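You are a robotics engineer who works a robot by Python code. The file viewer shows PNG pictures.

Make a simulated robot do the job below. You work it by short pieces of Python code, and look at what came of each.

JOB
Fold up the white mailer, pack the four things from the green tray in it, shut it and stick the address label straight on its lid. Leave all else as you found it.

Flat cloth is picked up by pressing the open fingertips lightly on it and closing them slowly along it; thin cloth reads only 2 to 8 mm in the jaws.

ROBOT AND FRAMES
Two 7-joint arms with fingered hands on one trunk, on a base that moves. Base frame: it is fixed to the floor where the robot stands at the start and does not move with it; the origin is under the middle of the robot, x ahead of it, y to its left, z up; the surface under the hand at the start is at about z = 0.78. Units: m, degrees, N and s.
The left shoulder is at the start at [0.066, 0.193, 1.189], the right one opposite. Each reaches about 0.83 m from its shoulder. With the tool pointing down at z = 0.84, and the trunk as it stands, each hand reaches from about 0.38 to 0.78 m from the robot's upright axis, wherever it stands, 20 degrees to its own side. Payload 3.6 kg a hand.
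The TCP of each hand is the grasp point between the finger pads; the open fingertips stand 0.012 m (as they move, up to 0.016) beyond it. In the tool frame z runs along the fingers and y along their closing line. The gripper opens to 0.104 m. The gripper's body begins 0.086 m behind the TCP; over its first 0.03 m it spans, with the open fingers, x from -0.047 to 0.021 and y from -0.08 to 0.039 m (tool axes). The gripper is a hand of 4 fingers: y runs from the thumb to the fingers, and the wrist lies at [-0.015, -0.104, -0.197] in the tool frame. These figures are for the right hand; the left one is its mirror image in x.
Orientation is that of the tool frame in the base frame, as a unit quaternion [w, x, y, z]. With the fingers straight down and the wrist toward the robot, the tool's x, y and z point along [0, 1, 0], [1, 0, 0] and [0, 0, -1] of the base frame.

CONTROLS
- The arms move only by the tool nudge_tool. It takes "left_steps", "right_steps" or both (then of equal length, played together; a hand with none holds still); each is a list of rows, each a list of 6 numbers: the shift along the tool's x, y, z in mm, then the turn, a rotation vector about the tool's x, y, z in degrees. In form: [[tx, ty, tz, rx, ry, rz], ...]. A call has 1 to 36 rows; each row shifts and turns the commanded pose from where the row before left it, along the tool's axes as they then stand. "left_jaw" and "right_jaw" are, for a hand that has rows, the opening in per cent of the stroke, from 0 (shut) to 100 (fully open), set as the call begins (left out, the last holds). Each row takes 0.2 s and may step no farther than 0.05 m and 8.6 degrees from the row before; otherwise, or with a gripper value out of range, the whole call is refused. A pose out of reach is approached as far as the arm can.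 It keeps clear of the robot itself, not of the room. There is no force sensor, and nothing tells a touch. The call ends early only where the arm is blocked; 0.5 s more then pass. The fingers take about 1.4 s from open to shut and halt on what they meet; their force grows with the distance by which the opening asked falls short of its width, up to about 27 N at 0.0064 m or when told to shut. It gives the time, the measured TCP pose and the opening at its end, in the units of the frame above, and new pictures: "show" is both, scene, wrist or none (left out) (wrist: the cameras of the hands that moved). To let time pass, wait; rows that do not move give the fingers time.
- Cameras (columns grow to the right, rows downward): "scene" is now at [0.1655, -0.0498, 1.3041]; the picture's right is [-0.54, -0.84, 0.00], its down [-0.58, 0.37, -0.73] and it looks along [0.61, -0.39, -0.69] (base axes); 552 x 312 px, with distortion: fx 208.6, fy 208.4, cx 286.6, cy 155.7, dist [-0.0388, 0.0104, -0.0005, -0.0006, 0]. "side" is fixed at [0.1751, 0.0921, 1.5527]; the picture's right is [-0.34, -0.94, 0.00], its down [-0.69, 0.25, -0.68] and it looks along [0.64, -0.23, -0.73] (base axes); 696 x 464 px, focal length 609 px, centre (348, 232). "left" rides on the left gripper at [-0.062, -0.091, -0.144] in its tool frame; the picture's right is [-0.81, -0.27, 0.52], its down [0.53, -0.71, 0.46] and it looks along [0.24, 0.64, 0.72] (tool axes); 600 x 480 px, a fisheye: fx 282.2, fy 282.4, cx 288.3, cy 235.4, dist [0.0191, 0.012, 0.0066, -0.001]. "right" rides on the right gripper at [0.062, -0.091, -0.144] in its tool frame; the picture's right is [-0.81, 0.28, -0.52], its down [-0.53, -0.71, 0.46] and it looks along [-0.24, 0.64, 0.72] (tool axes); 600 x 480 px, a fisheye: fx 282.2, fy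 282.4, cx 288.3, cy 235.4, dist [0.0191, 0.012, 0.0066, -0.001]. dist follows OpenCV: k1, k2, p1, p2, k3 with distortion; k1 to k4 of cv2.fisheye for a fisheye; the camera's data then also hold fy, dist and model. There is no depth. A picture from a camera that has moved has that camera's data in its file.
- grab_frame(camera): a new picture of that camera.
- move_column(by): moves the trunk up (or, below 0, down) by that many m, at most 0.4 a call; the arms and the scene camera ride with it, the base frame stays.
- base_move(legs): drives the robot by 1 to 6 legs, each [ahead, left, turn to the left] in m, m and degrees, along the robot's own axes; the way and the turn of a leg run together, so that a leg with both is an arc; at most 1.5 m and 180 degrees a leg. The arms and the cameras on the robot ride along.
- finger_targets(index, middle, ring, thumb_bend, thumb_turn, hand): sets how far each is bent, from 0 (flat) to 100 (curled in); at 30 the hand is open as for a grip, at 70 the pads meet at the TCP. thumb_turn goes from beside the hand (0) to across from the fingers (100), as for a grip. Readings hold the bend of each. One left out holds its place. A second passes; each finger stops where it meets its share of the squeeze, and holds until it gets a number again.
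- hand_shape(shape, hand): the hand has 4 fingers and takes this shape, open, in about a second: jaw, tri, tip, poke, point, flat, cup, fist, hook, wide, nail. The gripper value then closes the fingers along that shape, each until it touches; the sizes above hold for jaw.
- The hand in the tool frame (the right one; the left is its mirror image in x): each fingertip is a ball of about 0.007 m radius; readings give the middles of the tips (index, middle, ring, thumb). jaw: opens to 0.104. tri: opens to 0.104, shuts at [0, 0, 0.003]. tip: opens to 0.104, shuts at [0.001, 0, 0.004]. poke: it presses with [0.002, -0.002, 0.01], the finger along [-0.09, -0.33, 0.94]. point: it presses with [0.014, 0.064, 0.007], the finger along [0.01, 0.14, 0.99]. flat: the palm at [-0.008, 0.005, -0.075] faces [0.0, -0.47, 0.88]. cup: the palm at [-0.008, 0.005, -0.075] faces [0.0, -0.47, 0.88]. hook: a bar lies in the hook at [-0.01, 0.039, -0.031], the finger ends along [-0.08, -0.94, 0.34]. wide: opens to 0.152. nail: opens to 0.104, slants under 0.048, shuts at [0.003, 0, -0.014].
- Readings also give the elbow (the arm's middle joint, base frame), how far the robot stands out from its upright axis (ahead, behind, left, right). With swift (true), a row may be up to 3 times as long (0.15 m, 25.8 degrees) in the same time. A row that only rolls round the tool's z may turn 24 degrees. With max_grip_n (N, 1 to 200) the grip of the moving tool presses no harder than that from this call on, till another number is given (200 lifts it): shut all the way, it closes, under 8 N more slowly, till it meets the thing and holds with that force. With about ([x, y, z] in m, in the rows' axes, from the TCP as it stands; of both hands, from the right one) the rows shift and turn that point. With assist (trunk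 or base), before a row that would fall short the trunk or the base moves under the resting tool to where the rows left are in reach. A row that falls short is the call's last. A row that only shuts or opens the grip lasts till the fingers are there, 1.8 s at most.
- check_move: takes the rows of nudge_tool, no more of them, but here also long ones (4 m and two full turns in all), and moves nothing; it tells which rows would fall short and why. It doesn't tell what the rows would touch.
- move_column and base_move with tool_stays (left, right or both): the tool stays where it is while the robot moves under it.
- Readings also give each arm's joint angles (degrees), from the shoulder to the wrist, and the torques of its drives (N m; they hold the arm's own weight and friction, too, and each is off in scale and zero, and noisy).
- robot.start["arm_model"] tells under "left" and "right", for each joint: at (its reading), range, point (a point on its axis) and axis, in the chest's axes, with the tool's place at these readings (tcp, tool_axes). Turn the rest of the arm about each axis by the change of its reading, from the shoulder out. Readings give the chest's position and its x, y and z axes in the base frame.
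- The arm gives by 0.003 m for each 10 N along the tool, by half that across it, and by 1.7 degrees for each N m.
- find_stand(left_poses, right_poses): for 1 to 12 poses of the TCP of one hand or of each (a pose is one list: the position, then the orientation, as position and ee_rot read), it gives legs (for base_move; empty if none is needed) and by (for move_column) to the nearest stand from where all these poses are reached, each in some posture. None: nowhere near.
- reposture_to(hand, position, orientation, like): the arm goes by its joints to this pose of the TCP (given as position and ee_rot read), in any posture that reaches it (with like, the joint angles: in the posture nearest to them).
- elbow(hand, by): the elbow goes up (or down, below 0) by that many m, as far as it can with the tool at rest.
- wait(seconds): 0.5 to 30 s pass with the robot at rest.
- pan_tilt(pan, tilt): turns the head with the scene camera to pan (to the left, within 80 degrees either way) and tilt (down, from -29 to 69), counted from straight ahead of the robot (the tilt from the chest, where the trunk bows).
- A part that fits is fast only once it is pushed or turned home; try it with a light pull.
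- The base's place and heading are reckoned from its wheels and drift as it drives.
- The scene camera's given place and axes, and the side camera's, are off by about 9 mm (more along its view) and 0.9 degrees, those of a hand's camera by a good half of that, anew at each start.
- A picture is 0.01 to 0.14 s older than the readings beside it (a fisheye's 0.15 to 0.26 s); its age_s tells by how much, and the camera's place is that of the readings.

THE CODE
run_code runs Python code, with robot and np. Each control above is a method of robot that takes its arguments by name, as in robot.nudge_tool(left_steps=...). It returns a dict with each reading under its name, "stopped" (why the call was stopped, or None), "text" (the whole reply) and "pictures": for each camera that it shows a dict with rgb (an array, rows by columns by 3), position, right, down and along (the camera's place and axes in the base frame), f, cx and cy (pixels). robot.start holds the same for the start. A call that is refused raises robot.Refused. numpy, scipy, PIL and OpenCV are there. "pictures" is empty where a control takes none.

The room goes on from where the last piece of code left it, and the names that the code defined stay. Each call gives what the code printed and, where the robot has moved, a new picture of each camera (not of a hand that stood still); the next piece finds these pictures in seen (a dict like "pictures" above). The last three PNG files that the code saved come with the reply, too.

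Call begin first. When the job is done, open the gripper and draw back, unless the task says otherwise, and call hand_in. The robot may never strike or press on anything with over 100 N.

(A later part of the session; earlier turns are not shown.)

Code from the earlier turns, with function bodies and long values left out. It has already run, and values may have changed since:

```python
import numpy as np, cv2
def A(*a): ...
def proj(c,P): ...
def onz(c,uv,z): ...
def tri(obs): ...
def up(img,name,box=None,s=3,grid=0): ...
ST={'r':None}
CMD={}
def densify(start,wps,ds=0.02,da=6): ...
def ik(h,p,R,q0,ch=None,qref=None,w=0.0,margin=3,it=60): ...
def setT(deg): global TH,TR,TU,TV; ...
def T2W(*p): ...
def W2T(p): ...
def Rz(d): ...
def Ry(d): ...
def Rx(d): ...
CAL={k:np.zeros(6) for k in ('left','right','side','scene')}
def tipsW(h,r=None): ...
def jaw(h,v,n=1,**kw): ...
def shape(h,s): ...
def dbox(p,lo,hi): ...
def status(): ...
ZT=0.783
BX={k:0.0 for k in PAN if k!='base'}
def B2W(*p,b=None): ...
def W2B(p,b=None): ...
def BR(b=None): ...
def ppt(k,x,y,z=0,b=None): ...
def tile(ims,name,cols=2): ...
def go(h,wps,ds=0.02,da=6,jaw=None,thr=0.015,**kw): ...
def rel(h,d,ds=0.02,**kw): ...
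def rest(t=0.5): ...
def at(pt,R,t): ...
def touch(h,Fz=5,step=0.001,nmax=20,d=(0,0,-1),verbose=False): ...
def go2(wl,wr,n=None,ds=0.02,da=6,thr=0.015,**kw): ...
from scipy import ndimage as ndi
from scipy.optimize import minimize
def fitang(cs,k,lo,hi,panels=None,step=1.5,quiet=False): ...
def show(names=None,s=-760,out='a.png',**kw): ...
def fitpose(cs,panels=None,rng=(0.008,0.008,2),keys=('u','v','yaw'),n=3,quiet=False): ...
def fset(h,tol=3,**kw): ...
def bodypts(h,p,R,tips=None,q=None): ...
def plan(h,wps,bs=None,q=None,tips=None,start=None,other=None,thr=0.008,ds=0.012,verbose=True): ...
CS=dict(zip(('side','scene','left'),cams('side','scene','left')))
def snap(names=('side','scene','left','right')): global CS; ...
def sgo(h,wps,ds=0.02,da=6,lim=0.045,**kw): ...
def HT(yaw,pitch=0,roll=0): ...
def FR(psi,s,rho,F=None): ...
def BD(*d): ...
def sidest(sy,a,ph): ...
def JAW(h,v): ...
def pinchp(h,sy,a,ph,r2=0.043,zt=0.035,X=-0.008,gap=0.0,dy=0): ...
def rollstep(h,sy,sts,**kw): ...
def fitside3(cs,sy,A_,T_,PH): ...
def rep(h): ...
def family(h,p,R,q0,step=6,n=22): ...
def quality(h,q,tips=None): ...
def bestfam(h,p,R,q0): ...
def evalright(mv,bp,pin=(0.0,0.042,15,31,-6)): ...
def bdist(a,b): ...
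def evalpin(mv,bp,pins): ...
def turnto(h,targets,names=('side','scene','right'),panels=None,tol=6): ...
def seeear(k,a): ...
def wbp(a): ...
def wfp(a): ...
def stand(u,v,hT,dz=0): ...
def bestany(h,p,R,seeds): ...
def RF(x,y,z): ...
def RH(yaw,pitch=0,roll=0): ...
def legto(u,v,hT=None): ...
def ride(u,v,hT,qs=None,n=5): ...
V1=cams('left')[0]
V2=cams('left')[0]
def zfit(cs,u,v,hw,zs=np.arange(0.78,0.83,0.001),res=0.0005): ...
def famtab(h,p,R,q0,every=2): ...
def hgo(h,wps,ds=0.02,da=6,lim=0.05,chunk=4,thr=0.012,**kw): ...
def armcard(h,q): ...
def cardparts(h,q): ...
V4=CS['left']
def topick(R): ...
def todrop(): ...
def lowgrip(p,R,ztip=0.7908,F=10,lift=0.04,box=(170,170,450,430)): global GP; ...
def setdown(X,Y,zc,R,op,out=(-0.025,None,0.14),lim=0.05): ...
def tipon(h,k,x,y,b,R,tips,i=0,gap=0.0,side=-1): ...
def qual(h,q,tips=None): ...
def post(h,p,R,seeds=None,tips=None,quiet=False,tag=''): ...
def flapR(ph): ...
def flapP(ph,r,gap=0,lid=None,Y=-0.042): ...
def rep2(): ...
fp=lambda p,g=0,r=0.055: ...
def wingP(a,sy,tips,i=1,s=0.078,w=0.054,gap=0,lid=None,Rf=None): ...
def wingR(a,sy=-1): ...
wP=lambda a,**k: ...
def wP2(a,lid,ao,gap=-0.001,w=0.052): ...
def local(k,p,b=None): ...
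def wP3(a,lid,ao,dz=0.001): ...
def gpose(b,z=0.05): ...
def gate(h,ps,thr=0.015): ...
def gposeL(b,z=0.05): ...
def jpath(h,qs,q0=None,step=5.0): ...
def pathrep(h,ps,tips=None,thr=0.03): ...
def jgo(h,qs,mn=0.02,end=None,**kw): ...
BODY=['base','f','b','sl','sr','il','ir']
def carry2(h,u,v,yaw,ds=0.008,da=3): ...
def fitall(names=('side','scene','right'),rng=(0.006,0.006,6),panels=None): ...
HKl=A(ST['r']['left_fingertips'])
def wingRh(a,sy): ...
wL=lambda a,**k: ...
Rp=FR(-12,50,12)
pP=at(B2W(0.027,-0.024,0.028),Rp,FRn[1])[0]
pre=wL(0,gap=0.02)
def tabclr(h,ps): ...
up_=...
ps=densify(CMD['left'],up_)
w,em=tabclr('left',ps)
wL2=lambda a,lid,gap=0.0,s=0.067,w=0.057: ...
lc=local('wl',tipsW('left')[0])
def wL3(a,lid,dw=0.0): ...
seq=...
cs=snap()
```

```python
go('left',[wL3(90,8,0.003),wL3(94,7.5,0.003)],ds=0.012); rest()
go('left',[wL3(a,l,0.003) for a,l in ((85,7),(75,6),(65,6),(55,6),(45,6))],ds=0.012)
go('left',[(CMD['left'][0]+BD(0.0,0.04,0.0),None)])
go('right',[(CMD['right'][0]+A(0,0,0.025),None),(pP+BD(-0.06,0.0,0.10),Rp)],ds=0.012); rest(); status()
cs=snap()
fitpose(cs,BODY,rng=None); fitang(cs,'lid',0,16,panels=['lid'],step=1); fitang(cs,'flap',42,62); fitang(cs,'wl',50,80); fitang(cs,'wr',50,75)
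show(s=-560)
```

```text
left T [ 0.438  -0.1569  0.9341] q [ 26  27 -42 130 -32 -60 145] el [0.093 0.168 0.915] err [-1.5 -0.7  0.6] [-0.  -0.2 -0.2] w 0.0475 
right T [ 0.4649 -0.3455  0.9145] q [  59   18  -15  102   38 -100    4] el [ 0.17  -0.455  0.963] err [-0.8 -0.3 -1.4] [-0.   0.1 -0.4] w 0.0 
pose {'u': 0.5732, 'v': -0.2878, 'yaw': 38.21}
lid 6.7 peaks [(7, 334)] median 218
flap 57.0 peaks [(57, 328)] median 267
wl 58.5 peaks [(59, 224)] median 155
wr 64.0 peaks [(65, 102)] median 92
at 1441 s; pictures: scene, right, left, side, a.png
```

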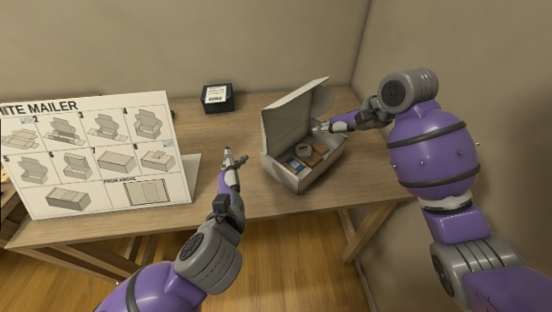

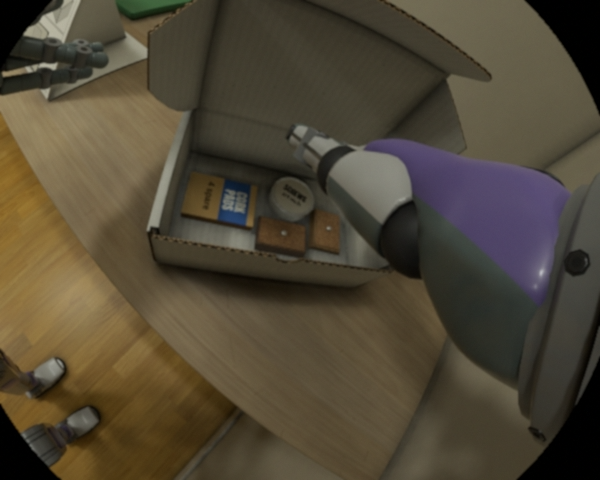

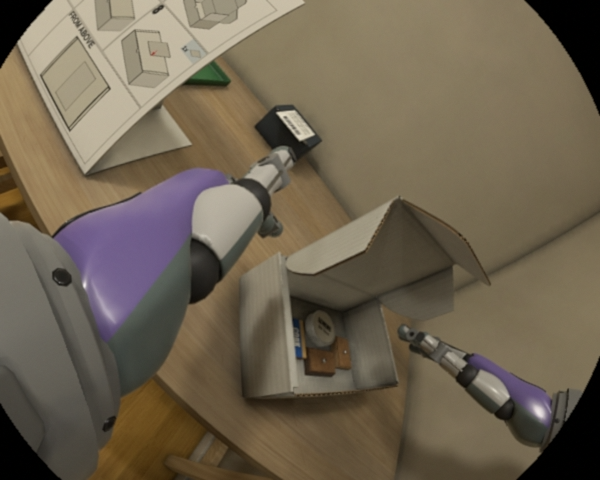

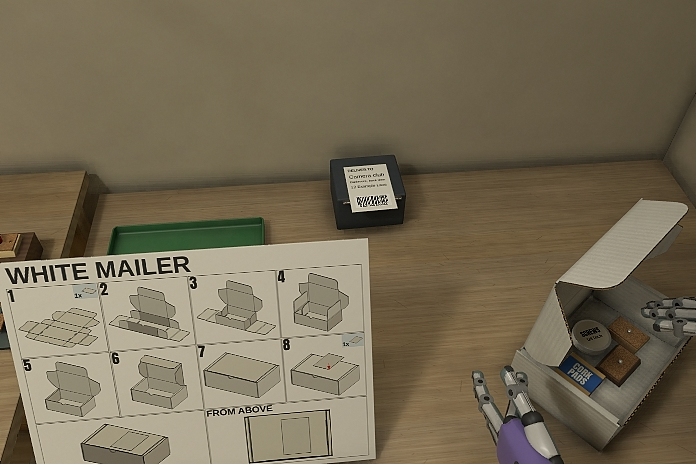

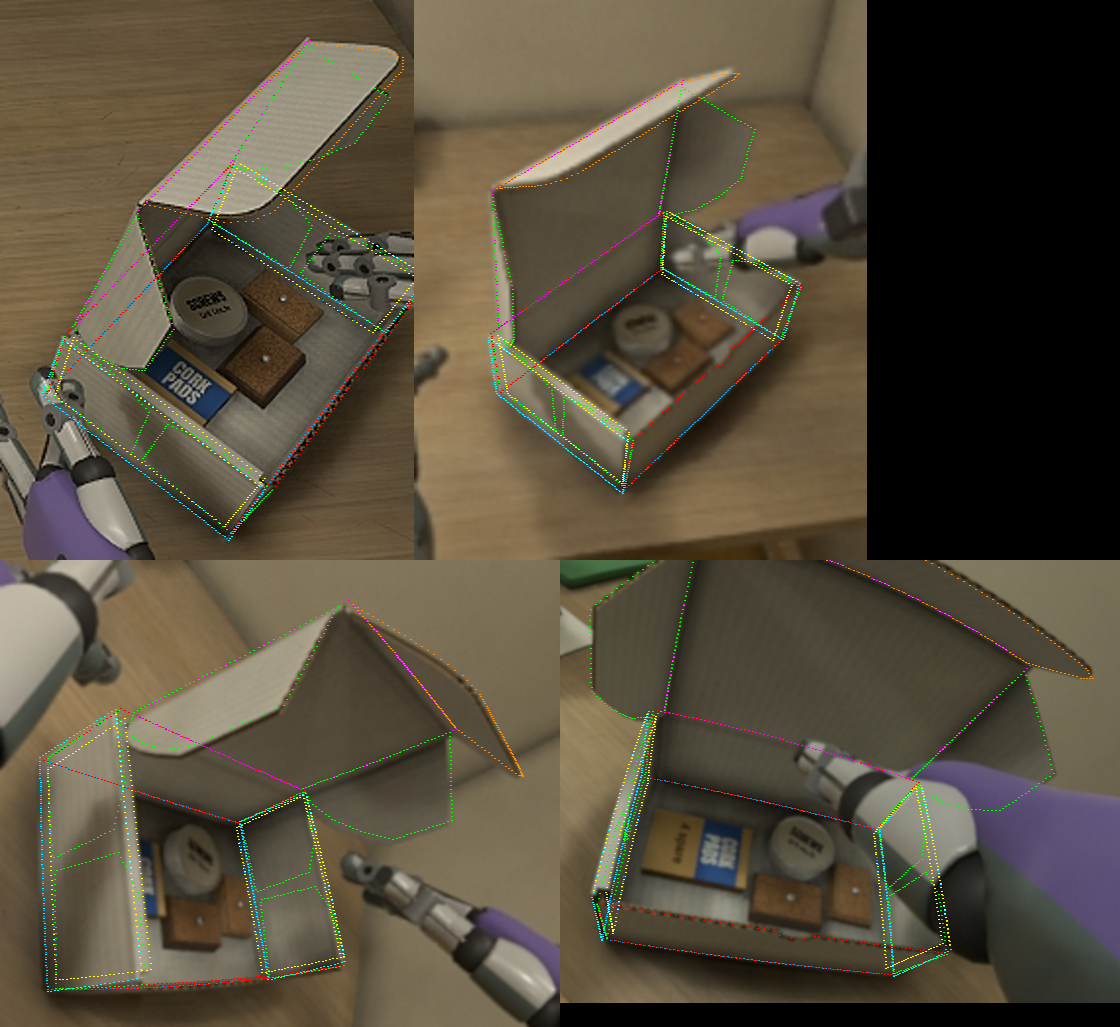

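```python
cs=snap(); ims=[]
for k in ('side','left','right'):
    c=CS[k]; uv=proj(c,B2W(0.02,-0.03,0.01))[0]; r=0.075/np.linalg.norm(B2W(0.02,-0.03,0.01)-c['position'])*c['f']
    ims.append(up(np.clip(c['rgb']*1.8,0,255).astype(np.uint8),None,tuple(int(x) for x in (uv[0]-r,uv[1]-r,uv[0]+r,uv[1]+r)),270/r))
tile(ims,'a.png',3)
```

```text
at 1441 s; pictures: a.png
```

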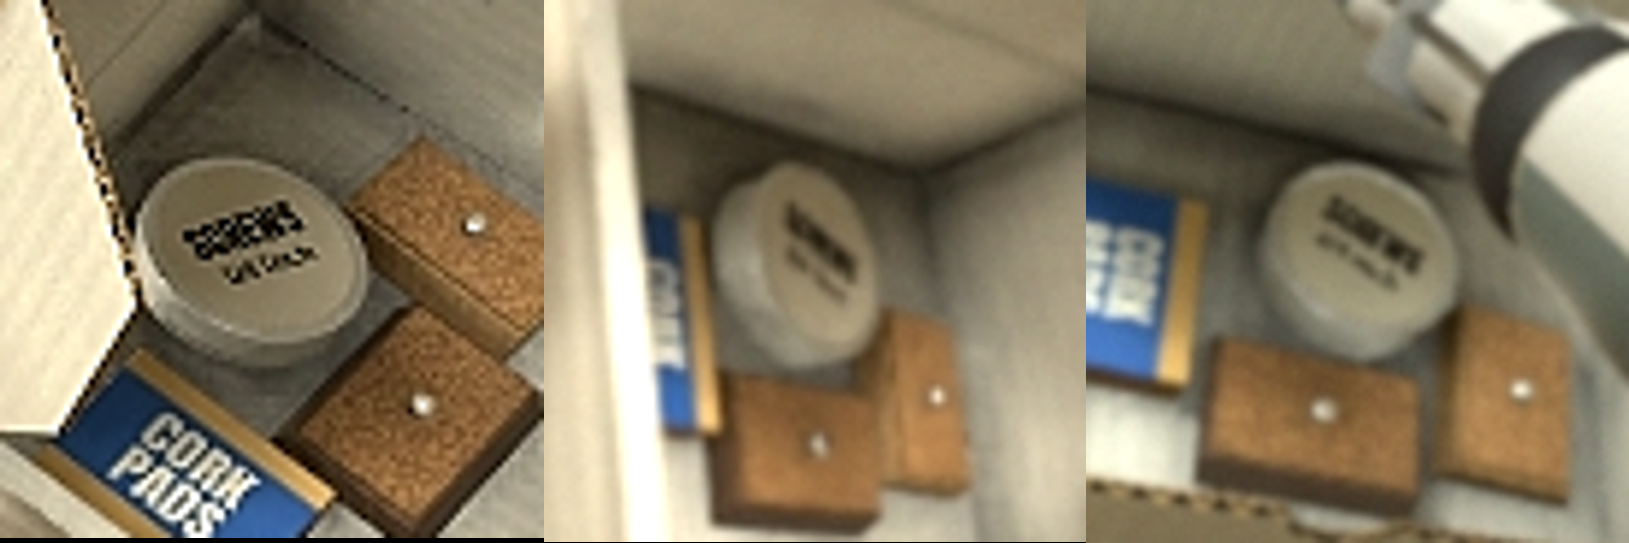

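```python
print(zfit([V1,V4],0.813,0.228,0.016),zfit([V2,V4],0.813,0.228,0.016) if 'V2' in globals() else '')
zt=zfit([V1,V4],0.813,0.228,0.016)[0]
g=np.arange(-0.025,0.0251,0.0007); GX,GY=np.meshgrid(g,g); mk=np.hypot(GX,GY)<0.0235; PX=np.c_[GX[mk],GY[mk],np.zeros(mk.sum())]
def samp(c,P,sig=0.6):
    key='_s%.1f'%sig
    if key not in c: c[key]=cv2.GaussianBlur(c['rgb'].astype(np.float32).mean(2),(0,0),sig)
    uv=proj(c,P); return ndi.map_coordinates(c[key],[uv[:,1],uv[:,0]],order=1,mode='nearest')
c0=W2T(onz(V4,proj(V4,T2W(0.8125,0.2272,0.808)),zt)[0]); print(c0)
TP=samp(V4,T2W(*c0)+PX@TR.T,1.0); TP=(TP-TP.mean())/TP.std()
def tinP(x): return B2W(*x[:3])+PX@(BR()@Rx(x[3])@Ry(x[4])@Rz(x[5])).T
def tinscore(x,cams_,sig=0.8):
    s=0
    for c in cams_:
        v=samp(c,tinP(x),sig); s+=((v-v.mean())/(v.std()+1e-6)*TP).mean()
    return -s/len(cams_)
def fittin(cams_):
    best=None; sc=A(0.003,0.003,0.003,6,6,6)
    import itertools
    c_=sorted((tinscore(x,cams_,1.5),x) for x in itertools.product((0.02,0.028,0.036),(-0.032,-0.024,-0.016),(0.012,0.02),(0,20),(0,15),range(0,360,15)))[:4]
    for s,x in c_:
        x=A(x)
        for sig in (1.5,0.8):
            r=minimize(lambda y:tinscore(x+y*sc,cams_,sig),np.zeros(6),method='Nelder-Mead',options=dict(initial_simplex=np.vstack([np.zeros(6),np.eye(6)]),maxfev=500)); x=x+r.x*sc
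        if best is None or r.fun<best[0]: best=(r.fun,x)
    print('tin',round(best[0],2),best[1].round(4)); return best[1]
xt=fittin([CS['side'],CS['left'],CS['right']])
```

```text
(0.803, 0.92) (0.803, 0.89)
[0.814  0.2287 0.803 ]
tin -0.6 [  0.0333  -0.0336   0.0087   1.2989   7.3376 265.3939]
at 1441 s; pictures: none, as the robot has not moved
```

```python
P0=B2W(0.02,-0.03,0.01); obs={'side':[(192,245),(293,215),(228,277),(311,254)],'left':[(793-544,213),(850-544,275),(790-544,258),(845-544,298)],'right':[(1333-1086,210),(1413-1086,262),(1322-1086,240),(1395-1086,283)]}
UV={}
for k in obs:
    c=CS[k]; uv=proj(c,P0)[0]; r=0.075/np.linalg.norm(P0-c['position'])*c['f']; o=A(int(uv[0]-r),int(uv[1]-r)); UV[k]=(A(obs[k])+.5)/(270/r)+o-.5
for i in range(4):
    p,e=tri([(CS[k],UV[k][i]) for k in UV]); print(W2B(p).round(4),e)
for pts in ({'side':(422,404),'left':(819-544,443),'right':(1324-1086,410)},{'side':(475,223),'left':(938-544,396),'right':(1520-1086,389)}):
    o_=[]
    for k in pts:
        c=CS[k]; uv=proj(c,P0)[0]; r=0.075/np.linalg.norm(P0-c['position'])*c['f']; o=A(int(uv[0]-r),int(uv[1]-r)); o_.append((c,(A(pts[k])+.5)/(270/r)+o-.5))
    p,e=tri(o_); print('stud',W2B(p).round(4),e)
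```

```text
[ 0.0385 -0.0211  0.0113] [0.0013, 0.0019, 0.0007]
[ 0.0251 -0.0455  0.0117] [0.0025, 0.0037, 0.0019]
[ 0.0265 -0.018   0.0115] [0.0021, 0.0033, 0.0015]
[ 0.0162 -0.0386  0.0128] [0.0012, 0.0026, 0.0016]
stud [-0.0255 -0.0189  0.0119] [0.0016, 0.0025, 0.0013]
stud [-0.009  -0.0769  0.0124] [0.0021, 0.003, 0.0014]
at 1441 s; pictures: none, as the robot has not moved
```

```python
def cropuv(k,xy):
    c=CS[k]; uv=proj(c,P0)[0]; r=0.075/np.linalg.norm(P0-c['position'])*c['f']; o=A(int(uv[0]-r),int(uv[1]-r)); return (A(xy)+.5)/(270/r)+o-.5
for pts in ({'side':(422,404),'left':(819-544,443),'right':(1324-1086,410)},{'side':(475,223),'left':(938-544,396),'right':(1520-1086,389)}):
    for pr in (('left','right'),('side','left'),('side','right')):
        p,e=tri([(CS[k],cropuv(k,pts[k])) for k in pr]); print(pr,W2B(p).round(4),e)
    print([ (k,W2B(onz(CS[k],cropuv(k,pts[k]),ZT+0.018)[0]).round(4)) for k in pts])
Bs=dict(BX)
for k in CS:
    BX.update(Bs); print(k,end=' '); fitpose([CS[k]],BODY+['lid','wl','wr','flap'],rng=None,keys=('u','v','yaw','dz'))
BX.update(Bs); print(CAL)
```

```text
('left', 'right') [-0.0261 -0.0179  0.0119] [0.0018, 0.0018]
('side', 'left') [-0.0248 -0.0272  0.0038] [0.0008, 0.0008]
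('side', 'right') [-0.0251 -0.0181  0.0145] [0.0005, 0.0005]
[('side', array([-0.025 , -0.0158,  0.018 ])), ('left', array([-0.0296, -0.0083,  0.018 ])), ('right', array([-0.0273, -0.0165,  0.018 ]))]
('left', 'right') [-0.0105 -0.0746  0.0137] [0.002, 0.002]
('side', 'left') [-0.008  -0.086   0.0048] [0.0014, 0.0014]
('side', 'right') [-0.0081 -0.0761  0.0145] [0.0009, 0.0009]
[('side', array([-0.008 , -0.0741,  0.018 ])), ('left', array([-0.014 , -0.0656,  0.018 ])), ('right', array([-0.0109, -0.0732,  0.018 ]))]
side pose {'u': 0.5747, 'v': -0.2893, 'yaw': 37.97, 'dz': 0.0014}
scene pose {'u': 0.5757, 'v': -0.2856, 'yaw': 38.51, 'dz': -0.0007}
left pose {'u': 0.5696, 'v': -0.2893, 'yaw': 37.76, 'dz': -0.0015}
right pose {'u': 0.5732, 'v': -0.2886, 'yaw': 38.24, 'dz': 0.0022}
{'left': array([-0.0058, -0.0045,  0.0031, -0.006 , -0.0039,  0.0063]), 'right': array([ 0.0006,  0.004 ,  0.0142, -0.0073,  0.0033,  0.0015]), 'side': array([ 0.003 , -0.0015, -0.0162,  0.0133,  0.0095,  0.0014]), 'scene': array([ 0.0053, -0.0009,  0.0052,  0.0021,  0.0088,  0.0124])}
at 1441 s; pictures: none, as the robot has not moved
```

```python
BX.update(u=0.574,v=-0.288,yaw=38.1)
wl=[(T2W(0.45,-0.07,0.935),FR(-10,18,-88,F=TR))]; plan('left',wl,thr=0.03); go('left',wl)
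shape('right','jaw'); jaw('right',24)
wr=[(gpose({},0.115)[0]+BD(-0.01,0,0),gpose({})[1]),gpose({},0.098)]
q=plan('right',wr+[gpose({},0.047)],thr=0.02)
plan('right',[gpose(dict(u=0.575,v=-0.245,yaw=0),0.047)],bs=[dict(u=0.575,v=-0.245,yaw=0)],q=q,start=gpose({},0.047),thr=-1)
go('right',wr); rest(); status(); print(W2B(tipsW('right')).round(4))
cs=snap(('side','right')); show(s=-600,pts=tipsW('right'))
```

```text
0 q [ 21  51 -30 131 -17 -41 152]  card:0.045(tip)  | 
0 q [ 57  21 -14  94  49 -81 -26]    | 
1 q [ 57  19 -15  91  47 -78 -27]    | thumb_tip/f:16 index_tip/f:20
2 q [ 54  18 -15  85  47 -72 -32]    | thumb_tip/f:5 index_tip/f:8 middle_tip/f:11 index/f:13 ring_tip/f:13 thumb/f:14 middle/f:18 ring/f:19
0 q [ 42   0 -22 102  -4 -76  15]    | 
left T [ 0.4493 -0.0697  0.9361] q [ 20  50 -28 132 -15 -40 149] el [0.081 0.269 0.986] err [-0.7  0.3  1.1] [-0.  -0.1 -0.2] w 0.0471 card:0.047(tip)
right T [ 0.522  -0.344   0.8791] q [ 57  20 -15  90  47 -78 -27] el [ 0.166 -0.459  0.962] err [ 2.   1.6 -1.9] [-0.2  0.   0. ] w 0.0259 
[[-0.0561 -0.0056  0.0943]
 [-0.0557 -0.0234  0.0945]
 [-0.0549 -0.0392  0.0987]
 [-0.095  -0.0122  0.0908]]
at 1448 s; pictures: scene, right, left, side, a.png
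```

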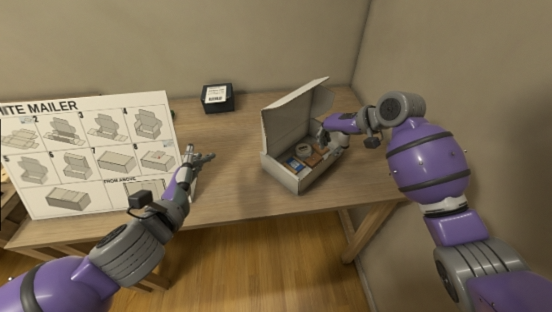

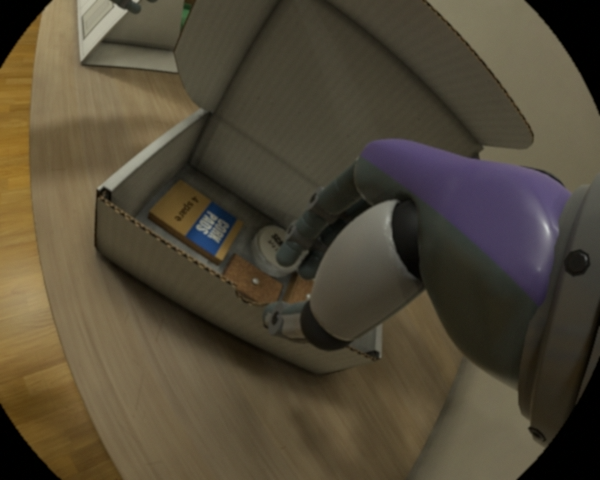

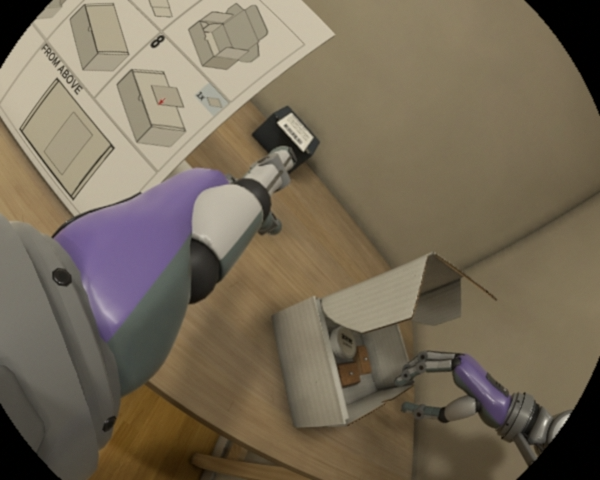

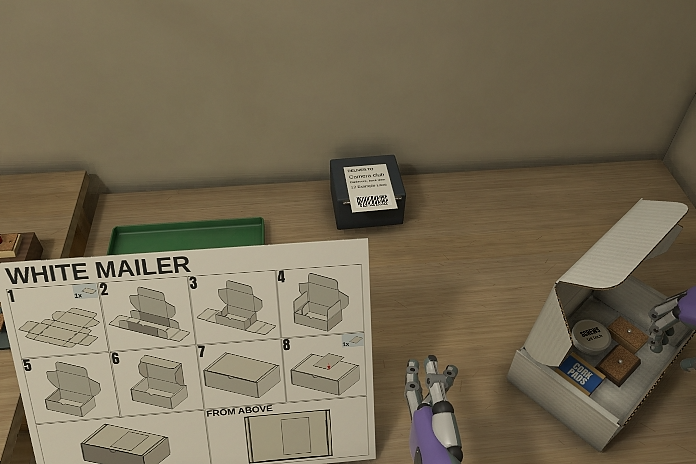

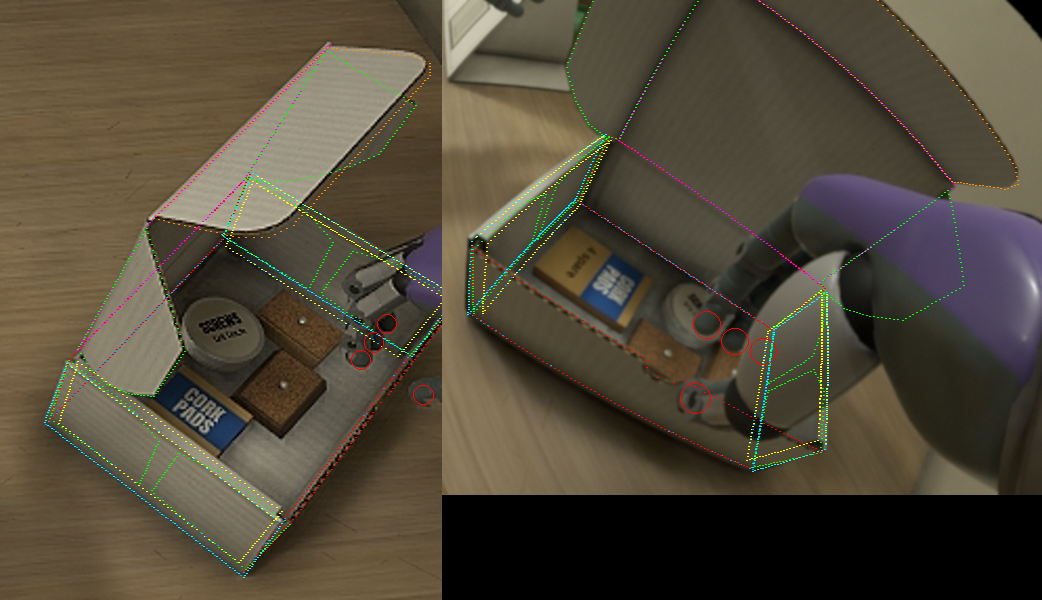

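```python
ALLP=BODY+['lid','wl','wr','flap']
go('right',[gpose({},0.047)],ds=0.012); jaw('right',0,max_grip_n=22); rest()
carry2('right',0.575,-0.262,20); cs=fitall(rng=(0.008,0.008,8),panels=ALLP)
carry2('right',0.575,-0.245,7); cs=fitall(rng=(0.006,0.006,5),panels=ALLP)
jaw('right',26,max_grip_n=200); rest()
go('right',[(CMD['right'][0]+A(0,0,0.06),None)],ds=0.012); rest()
cs=fitall(('side','scene','left','right'),rng=(0.004,0.004,3),panels=ALLP); show(s=-560); status()
```

```text
pose {'u': 0.5779, 'v': -0.2643, 'yaw': 18.02}
pose {'u': 0.5713, 'v': -0.2436, 'yaw': 6.07}
pose {'u': 0.5738, 'v': -0.2454, 'yaw': 6.52}
left T [ 0.4493 -0.0697  0.9361] q [ 20  50 -28 132 -15 -40 149] el [0.083 0.27  0.988] err [-0.7  0.3  1.1] [-0.  -0.1 -0.2] w 0.0471 card:0.048(tip)
right T [ 0.4957 -0.2654  0.8901] q [ 52  12 -28 108  13 -83  17] el [ 0.149 -0.415  0.934] err [-1.7  0.8  0.1] [-0.1 -0.1 -0. ] w 0.0241
at 1459 s; pictures: scene, right, side, a.png
```

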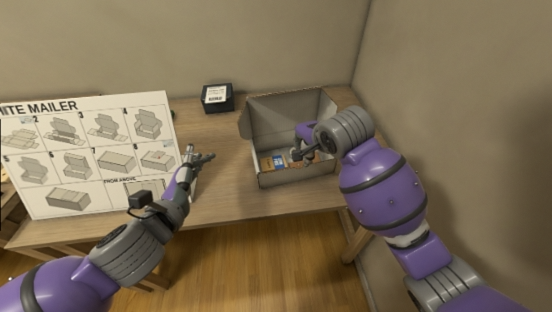

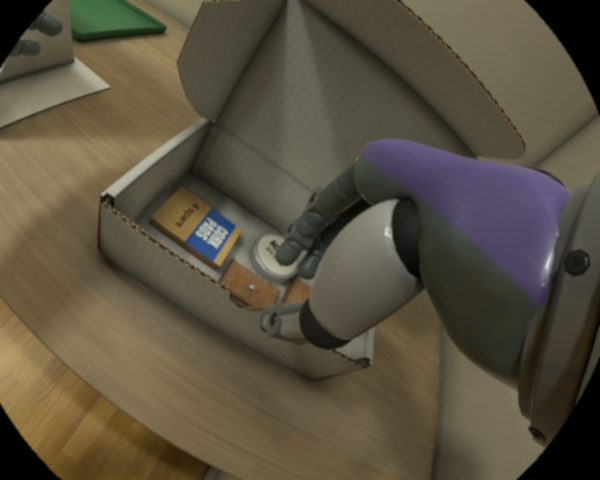

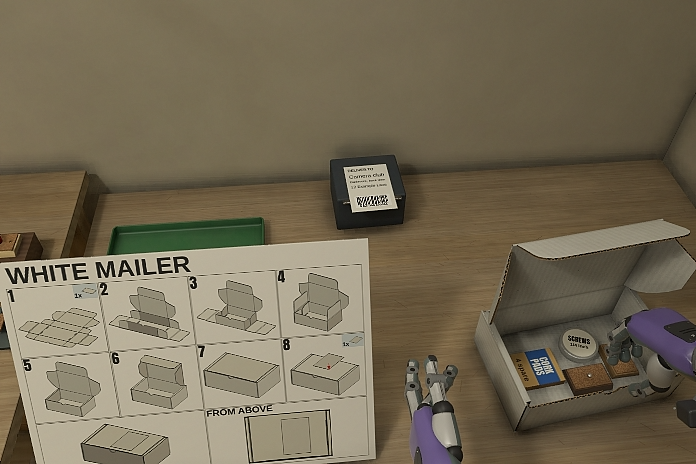

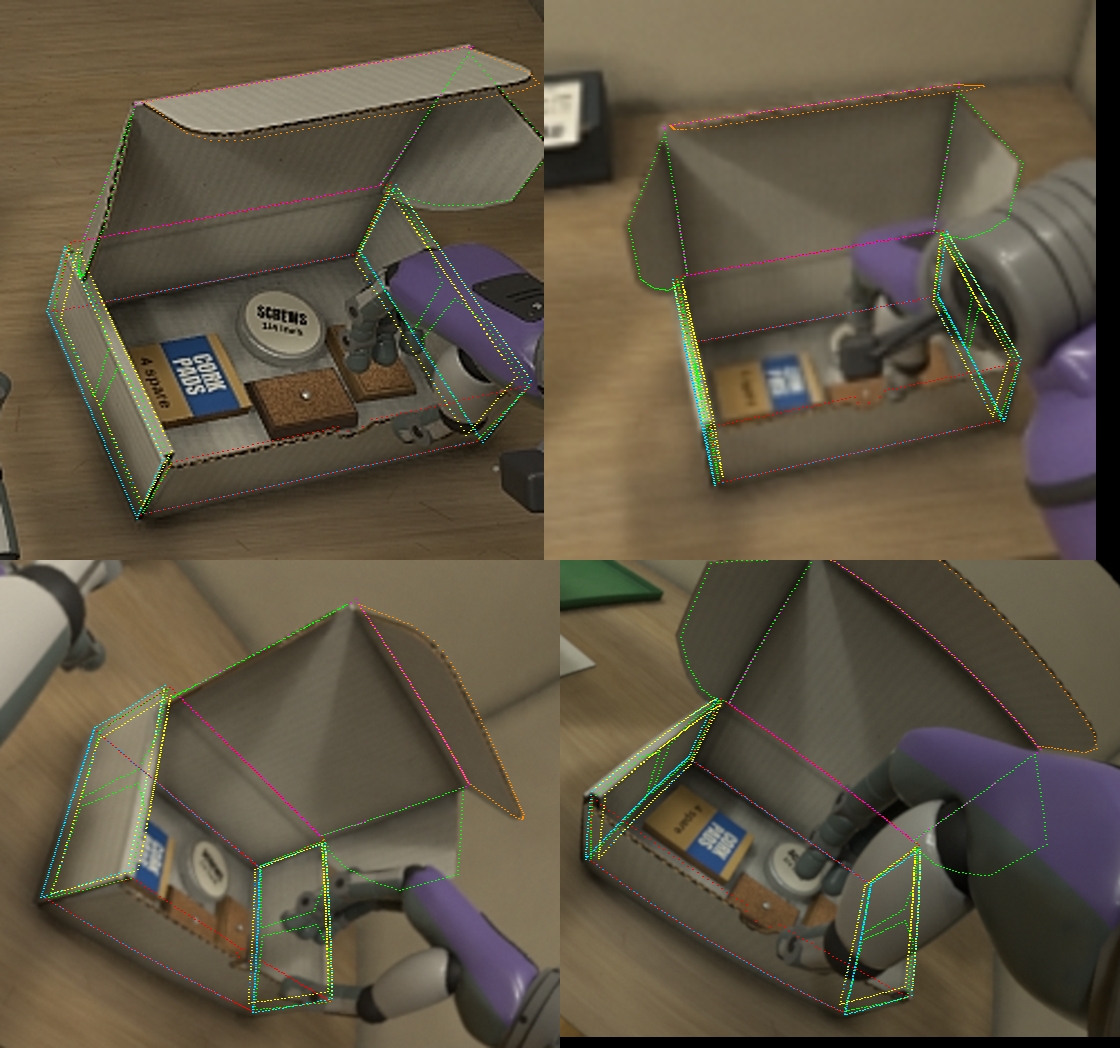

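```python
fitang(cs,'f',76,94,panels=['f'],step=1); fitang(cs,'flap',44,62); fitang(cs,'wl',48,68); fitang(cs,'wr',50,72)
go('right',[(CMD['right'][0]+BD(-0.06,-0.03,0.02),None)])
shape('right','flat'); fset('right',index=32); HKr=A(ST['r']['right_fingertips']); print(HKr.round(4).tolist())
R3=lambda a,sy:FR(-sy*14,20,-sy*88)
def w3(sy,a,lid,gap=0.0,s=0.092,w=0.046): return wingP(a,sy,HKl if sy>0 else HKr,0,s=s,w=w,lid=lid,gap=gap,Rf=R3)
th0=BX['lid']
for h,sy,T_ in (('left',1,HKl),('right',-1,HKr)):
    k='wl' if sy>0 else 'wr'; pre=w3(sy,BX[k],th0,0.012)
    ap=[(pre[0]+BD(-0.07,sy*0.02,0),pre[1]),pre] if sy<0 else [pre]
    plan(h,ap+[w3(sy,93,th0),w3(sy,93,30),w3(sy,93,52)],bs=[None]*len(ap)+[{k:93},{'lid':30},{'lid':52}],tips=T_,thr=0.015)
```

```text
f 81.0 peaks [(81, 294), (87, 282), (91, 274)] median 269
flap 55.5 peaks [(54, 339)] median 256
wl 58.5 peaks [(58, 191)] median 141
wr 69.0 peaks [(68, 114)] median 92
right [32.0, 0.0, 0.0, 33.0, 5.0] [[7, 56, 3], [-11, 107, -20], [-33, 98, -23], [41, 56, -47]]
[[0.0069, 0.056, 0.0033], [-0.0112, 0.1068, -0.0199], [-0.0331, 0.0979, -0.023], [0.0406, 0.0555, -0.047]]
0 q [ 45  37 -38 117  -3 -50 140]    | index_tip/wl:12 index/wl:14
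1 q [ 45  31 -41 118  -8 -54 139]    | index_tip/wl:0 index/wl:6
2 q [ 39  30 -42 119 -16 -53 142]    | index_tip/wl:0 index/wl:6
3 q [ 34  29 -42 116 -22 -48 145]    | index_tip/wl:0 index/wl:6 index_tip/tl:15
0 q [ 43   7  21  98  59 -76  37]  wallR:0.028(fore)  | 
1 q [ 52   5  16  85  54 -70  36]  wallR:0.032(fore)  | index_tip/wr:10
2 q [ 49   2  14  91  52 -70  38]    | index_tip/wr:0 index/wr:8
3 q [ 42   2  16  95  54 -69  35]    | index_tip/wr:0 index/wr:8
4 q [ 38   1  17  93  57 -67  30]    | index_tip/wr:0 index/wr:8 index_tip/tr:15
at 1464 s; pictures: scene, right, side
```

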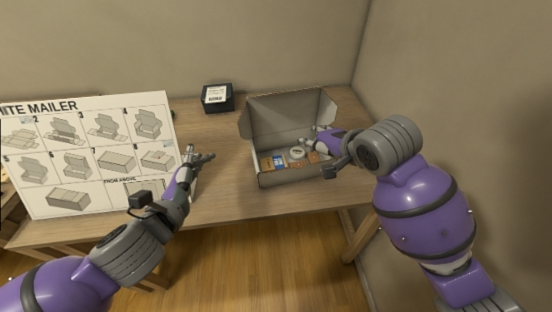

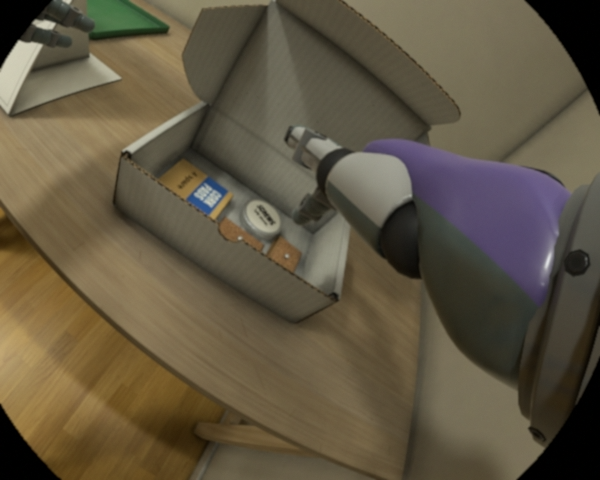

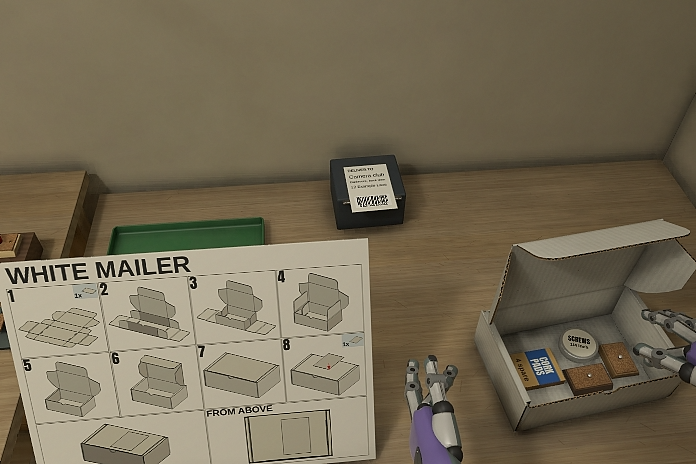

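```python
BX.update(wr=64,f=84)
preL=w3(1,BX['wl'],th0,0.012); preR=w3(-1,BX['wr'],th0,0.012)
sgo('right',[(preR[0]+BD(-0.09,0.0,0),preR[1]),preR],lim=0.02)
go('left',[preL]); R0=rest(); status()
cs=snap(); fitpose(cs,ALLP,rng=None); fitang(cs,'wl',48,68); fitang(cs,'wr',50,72); fitang(cs,'lid',0,12,step=1)
show(s=-560,pts=np.vstack([tipsW('left')[:1],tipsW('right')[:1]])); print(local('wl',tipsW('left')[0]),local('wr',tipsW('right')[0]))
```

```text
left T [ 0.5444 -0.1288  0.958 ] q [ 45  36 -38 117  -3 -50 138] el [0.18  0.194 0.959] err [-1.7 -2.3  0.5] [ 0.2 -0.1 -0.1] w 0.0471 card:0.075(palm)
right T [ 0.5711 -0.369   0.9553] q [ 51  13   7  84  61 -63  41] el [ 0.145 -0.432  0.933] err [-2.5 -0.8  0.5] [-0.3  0.2 -0.2] w 0.046 wallR:0.054(fore)
pose {'u': 0.5708, 'v': -0.2447, 'yaw': 6.07}
wl 57.5 peaks [(57, 192)] median 157
wr 64.5 peaks [(65, 209)] median 179
lid 6.3 peaks [(7, 1027)] median 763
[ 0.2389  0.1521 -0.0192] [ 0.2421 -0.1506 -0.0238]
at 1471 s; pictures: scene, right, left, side, a.png
```

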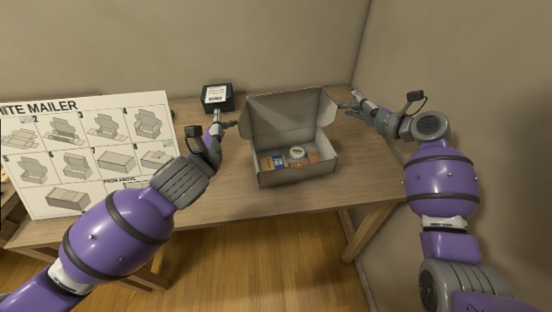

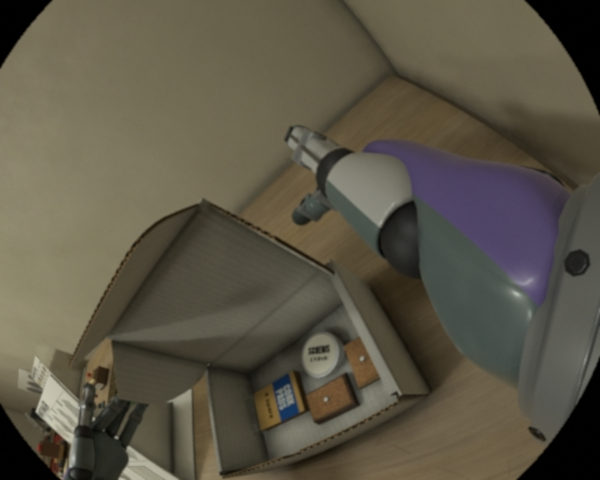

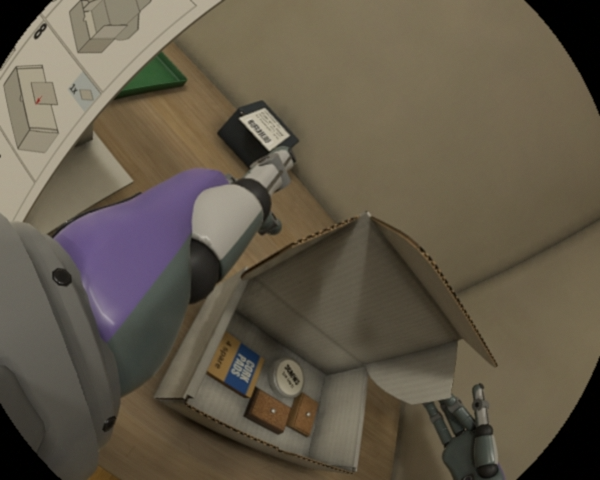

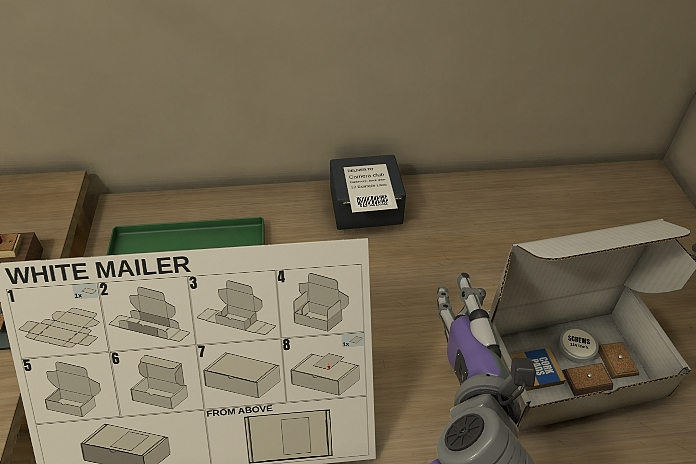

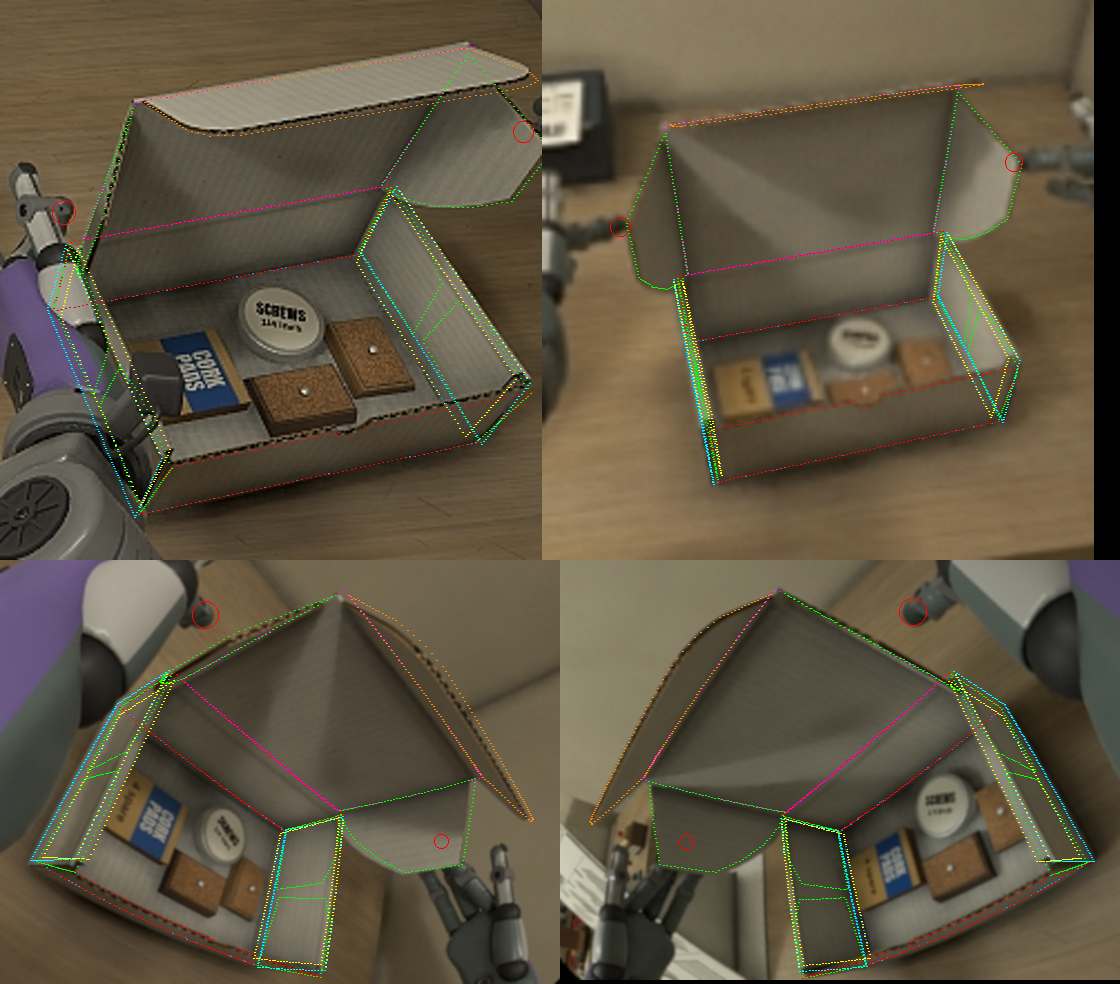

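```python
aL,aR=BX['wl'],BX['wr']
go2([w3(1,aL,6.3,0.001)],[w3(-1,aR,6.3,0.002)],ds=0.005)
fs_=np.linspace(0,1,8)[1:]
go2([w3(1,aL+(90-aL)*f,6.3+3*f,-0.001) for f in fs_],[w3(-1,aR+(90-aR)*f,6.3+3*f,0.0) for f in fs_],n=1); rest(); rep2()
def meas(lr=(0,30),wr_=(75,105),names=('side','scene','left','right')):
    cs=snap(names); fitpose(cs,BODY,rng=None); fitang(cs,'lid',*lr,panels=['lid','flap'],step=1.5); fitang(cs,'wl',*wr_,step=1); fitang(cs,'wr',*wr_,step=1)
    print(local('wl',tipsW('left')[0]),local('wr',tipsW('right')[0])); show(s=-560,pts=np.vstack([tipsW('left')[:1],tipsW('right')[:1]])); return cs
cs=meas()
```

```text
left F(B) [-0.4  2.8  1.6] err [-0.1  0.1  2.4] tip0 [0.0125 0.1132 0.1561]
right F(B) [ 1.1 -0.2 -0.6] err [-0.5  0.4 -0.4] tip0 [ 0.0238 -0.1195  0.1607]
pose {'u': 0.5671, 'v': -0.2463, 'yaw': 6.07}
lid 8.0 peaks [(9, 611), (21, 342), (0, 252)] median 298
wl 87.3 peaks [(87, 197), (83, 186), (103, 129)] median 158
wr 80.0 peaks [(80, 187), (105, 102)] median 119
[ 0.2368  0.1566 -0.007 ] [ 0.2401 -0.1462 -0.0062]
at 1474 s; pictures: scene, right, left, side, a.png
```

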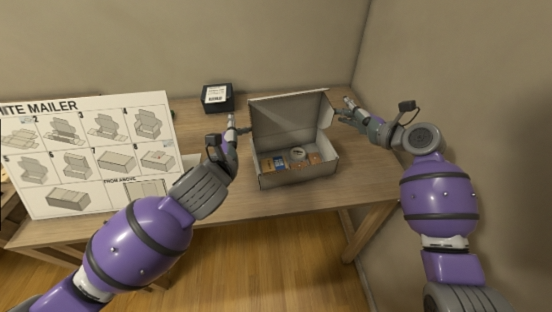

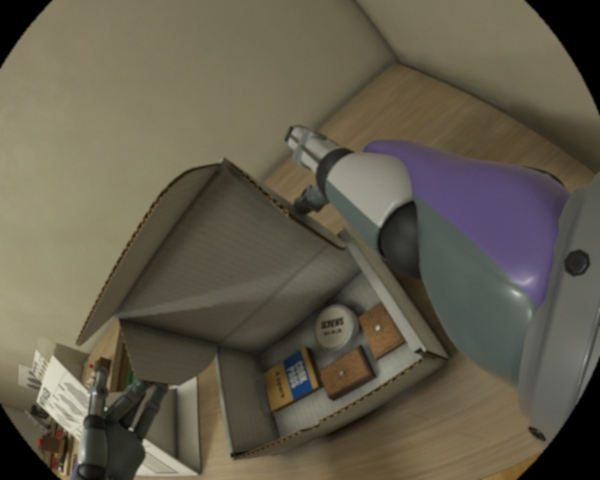

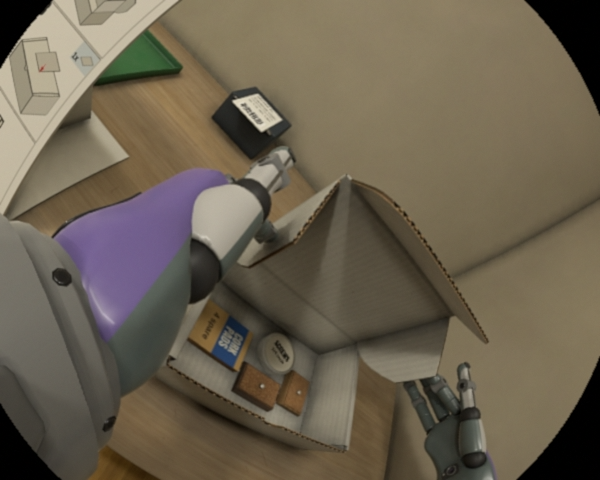

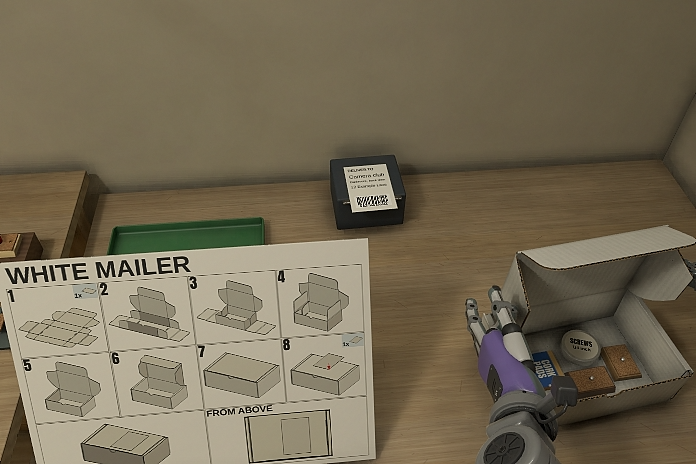

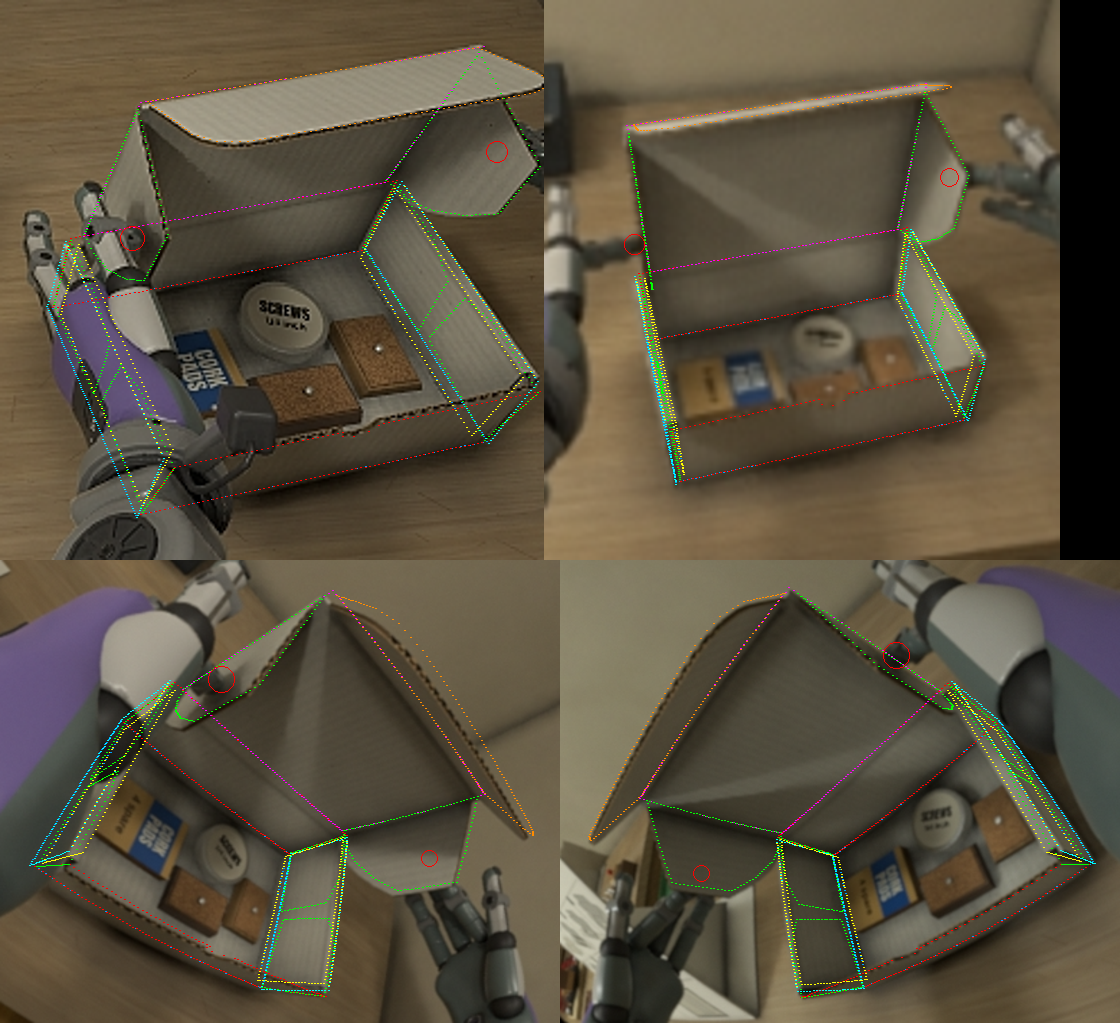

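```python
print(np.round(ST['r']['left_fingertips'][0],4),HKl[0],np.round(ST['r']['right_fingertips'][0],4),HKr[0],ST['r']['left_bend'],ST['r']['right_bend'])
go2([w3(1,58,7,0.004)],[w3(-1,62,7,0.004)],ds=0.006); rest()
print(np.round(ST['r']['left_fingertips'][0],4),np.round(ST['r']['right_fingertips'][0],4))
cs=snap(); fitpose(cs,BODY,rng=None); fitang(cs,'lid',0,14,panels=['lid','flap'],step=1.5); fitang(cs,'wl',50,70,step=1); fitang(cs,'wr',55,75,step=1)
print(local('wl',tipsW('left')[0]),local('wr',tipsW('right')[0])); show(s=-560)
```

```text
[0.0032 0.0572 0.0019] [-0.0055  0.0614  0.0024] [0.0087 0.0628 0.0006] [0.0069 0.056  0.0033] [30.0, 1.0, 0.0, 33.0, 5.0] [27.0, 0.0, 0.0, 33.0, 5.0]
[0.0045 0.0531 0.0037] [0.009  0.0629 0.0011]
pose {'u': 0.5664, 'v': -0.2463, 'yaw': 6.49}
lid 7.5 peaks [(8, 666)] median 399
wl 64.0 peaks [(64, 192), (60, 184)] median 155
wr 66.7 peaks [(67, 205)] median 174
[ 0.2367  0.1566 -0.0082] [ 0.2431 -0.1468 -0.0246]
at 1476 s; pictures: scene, right, left, side, a.png
```

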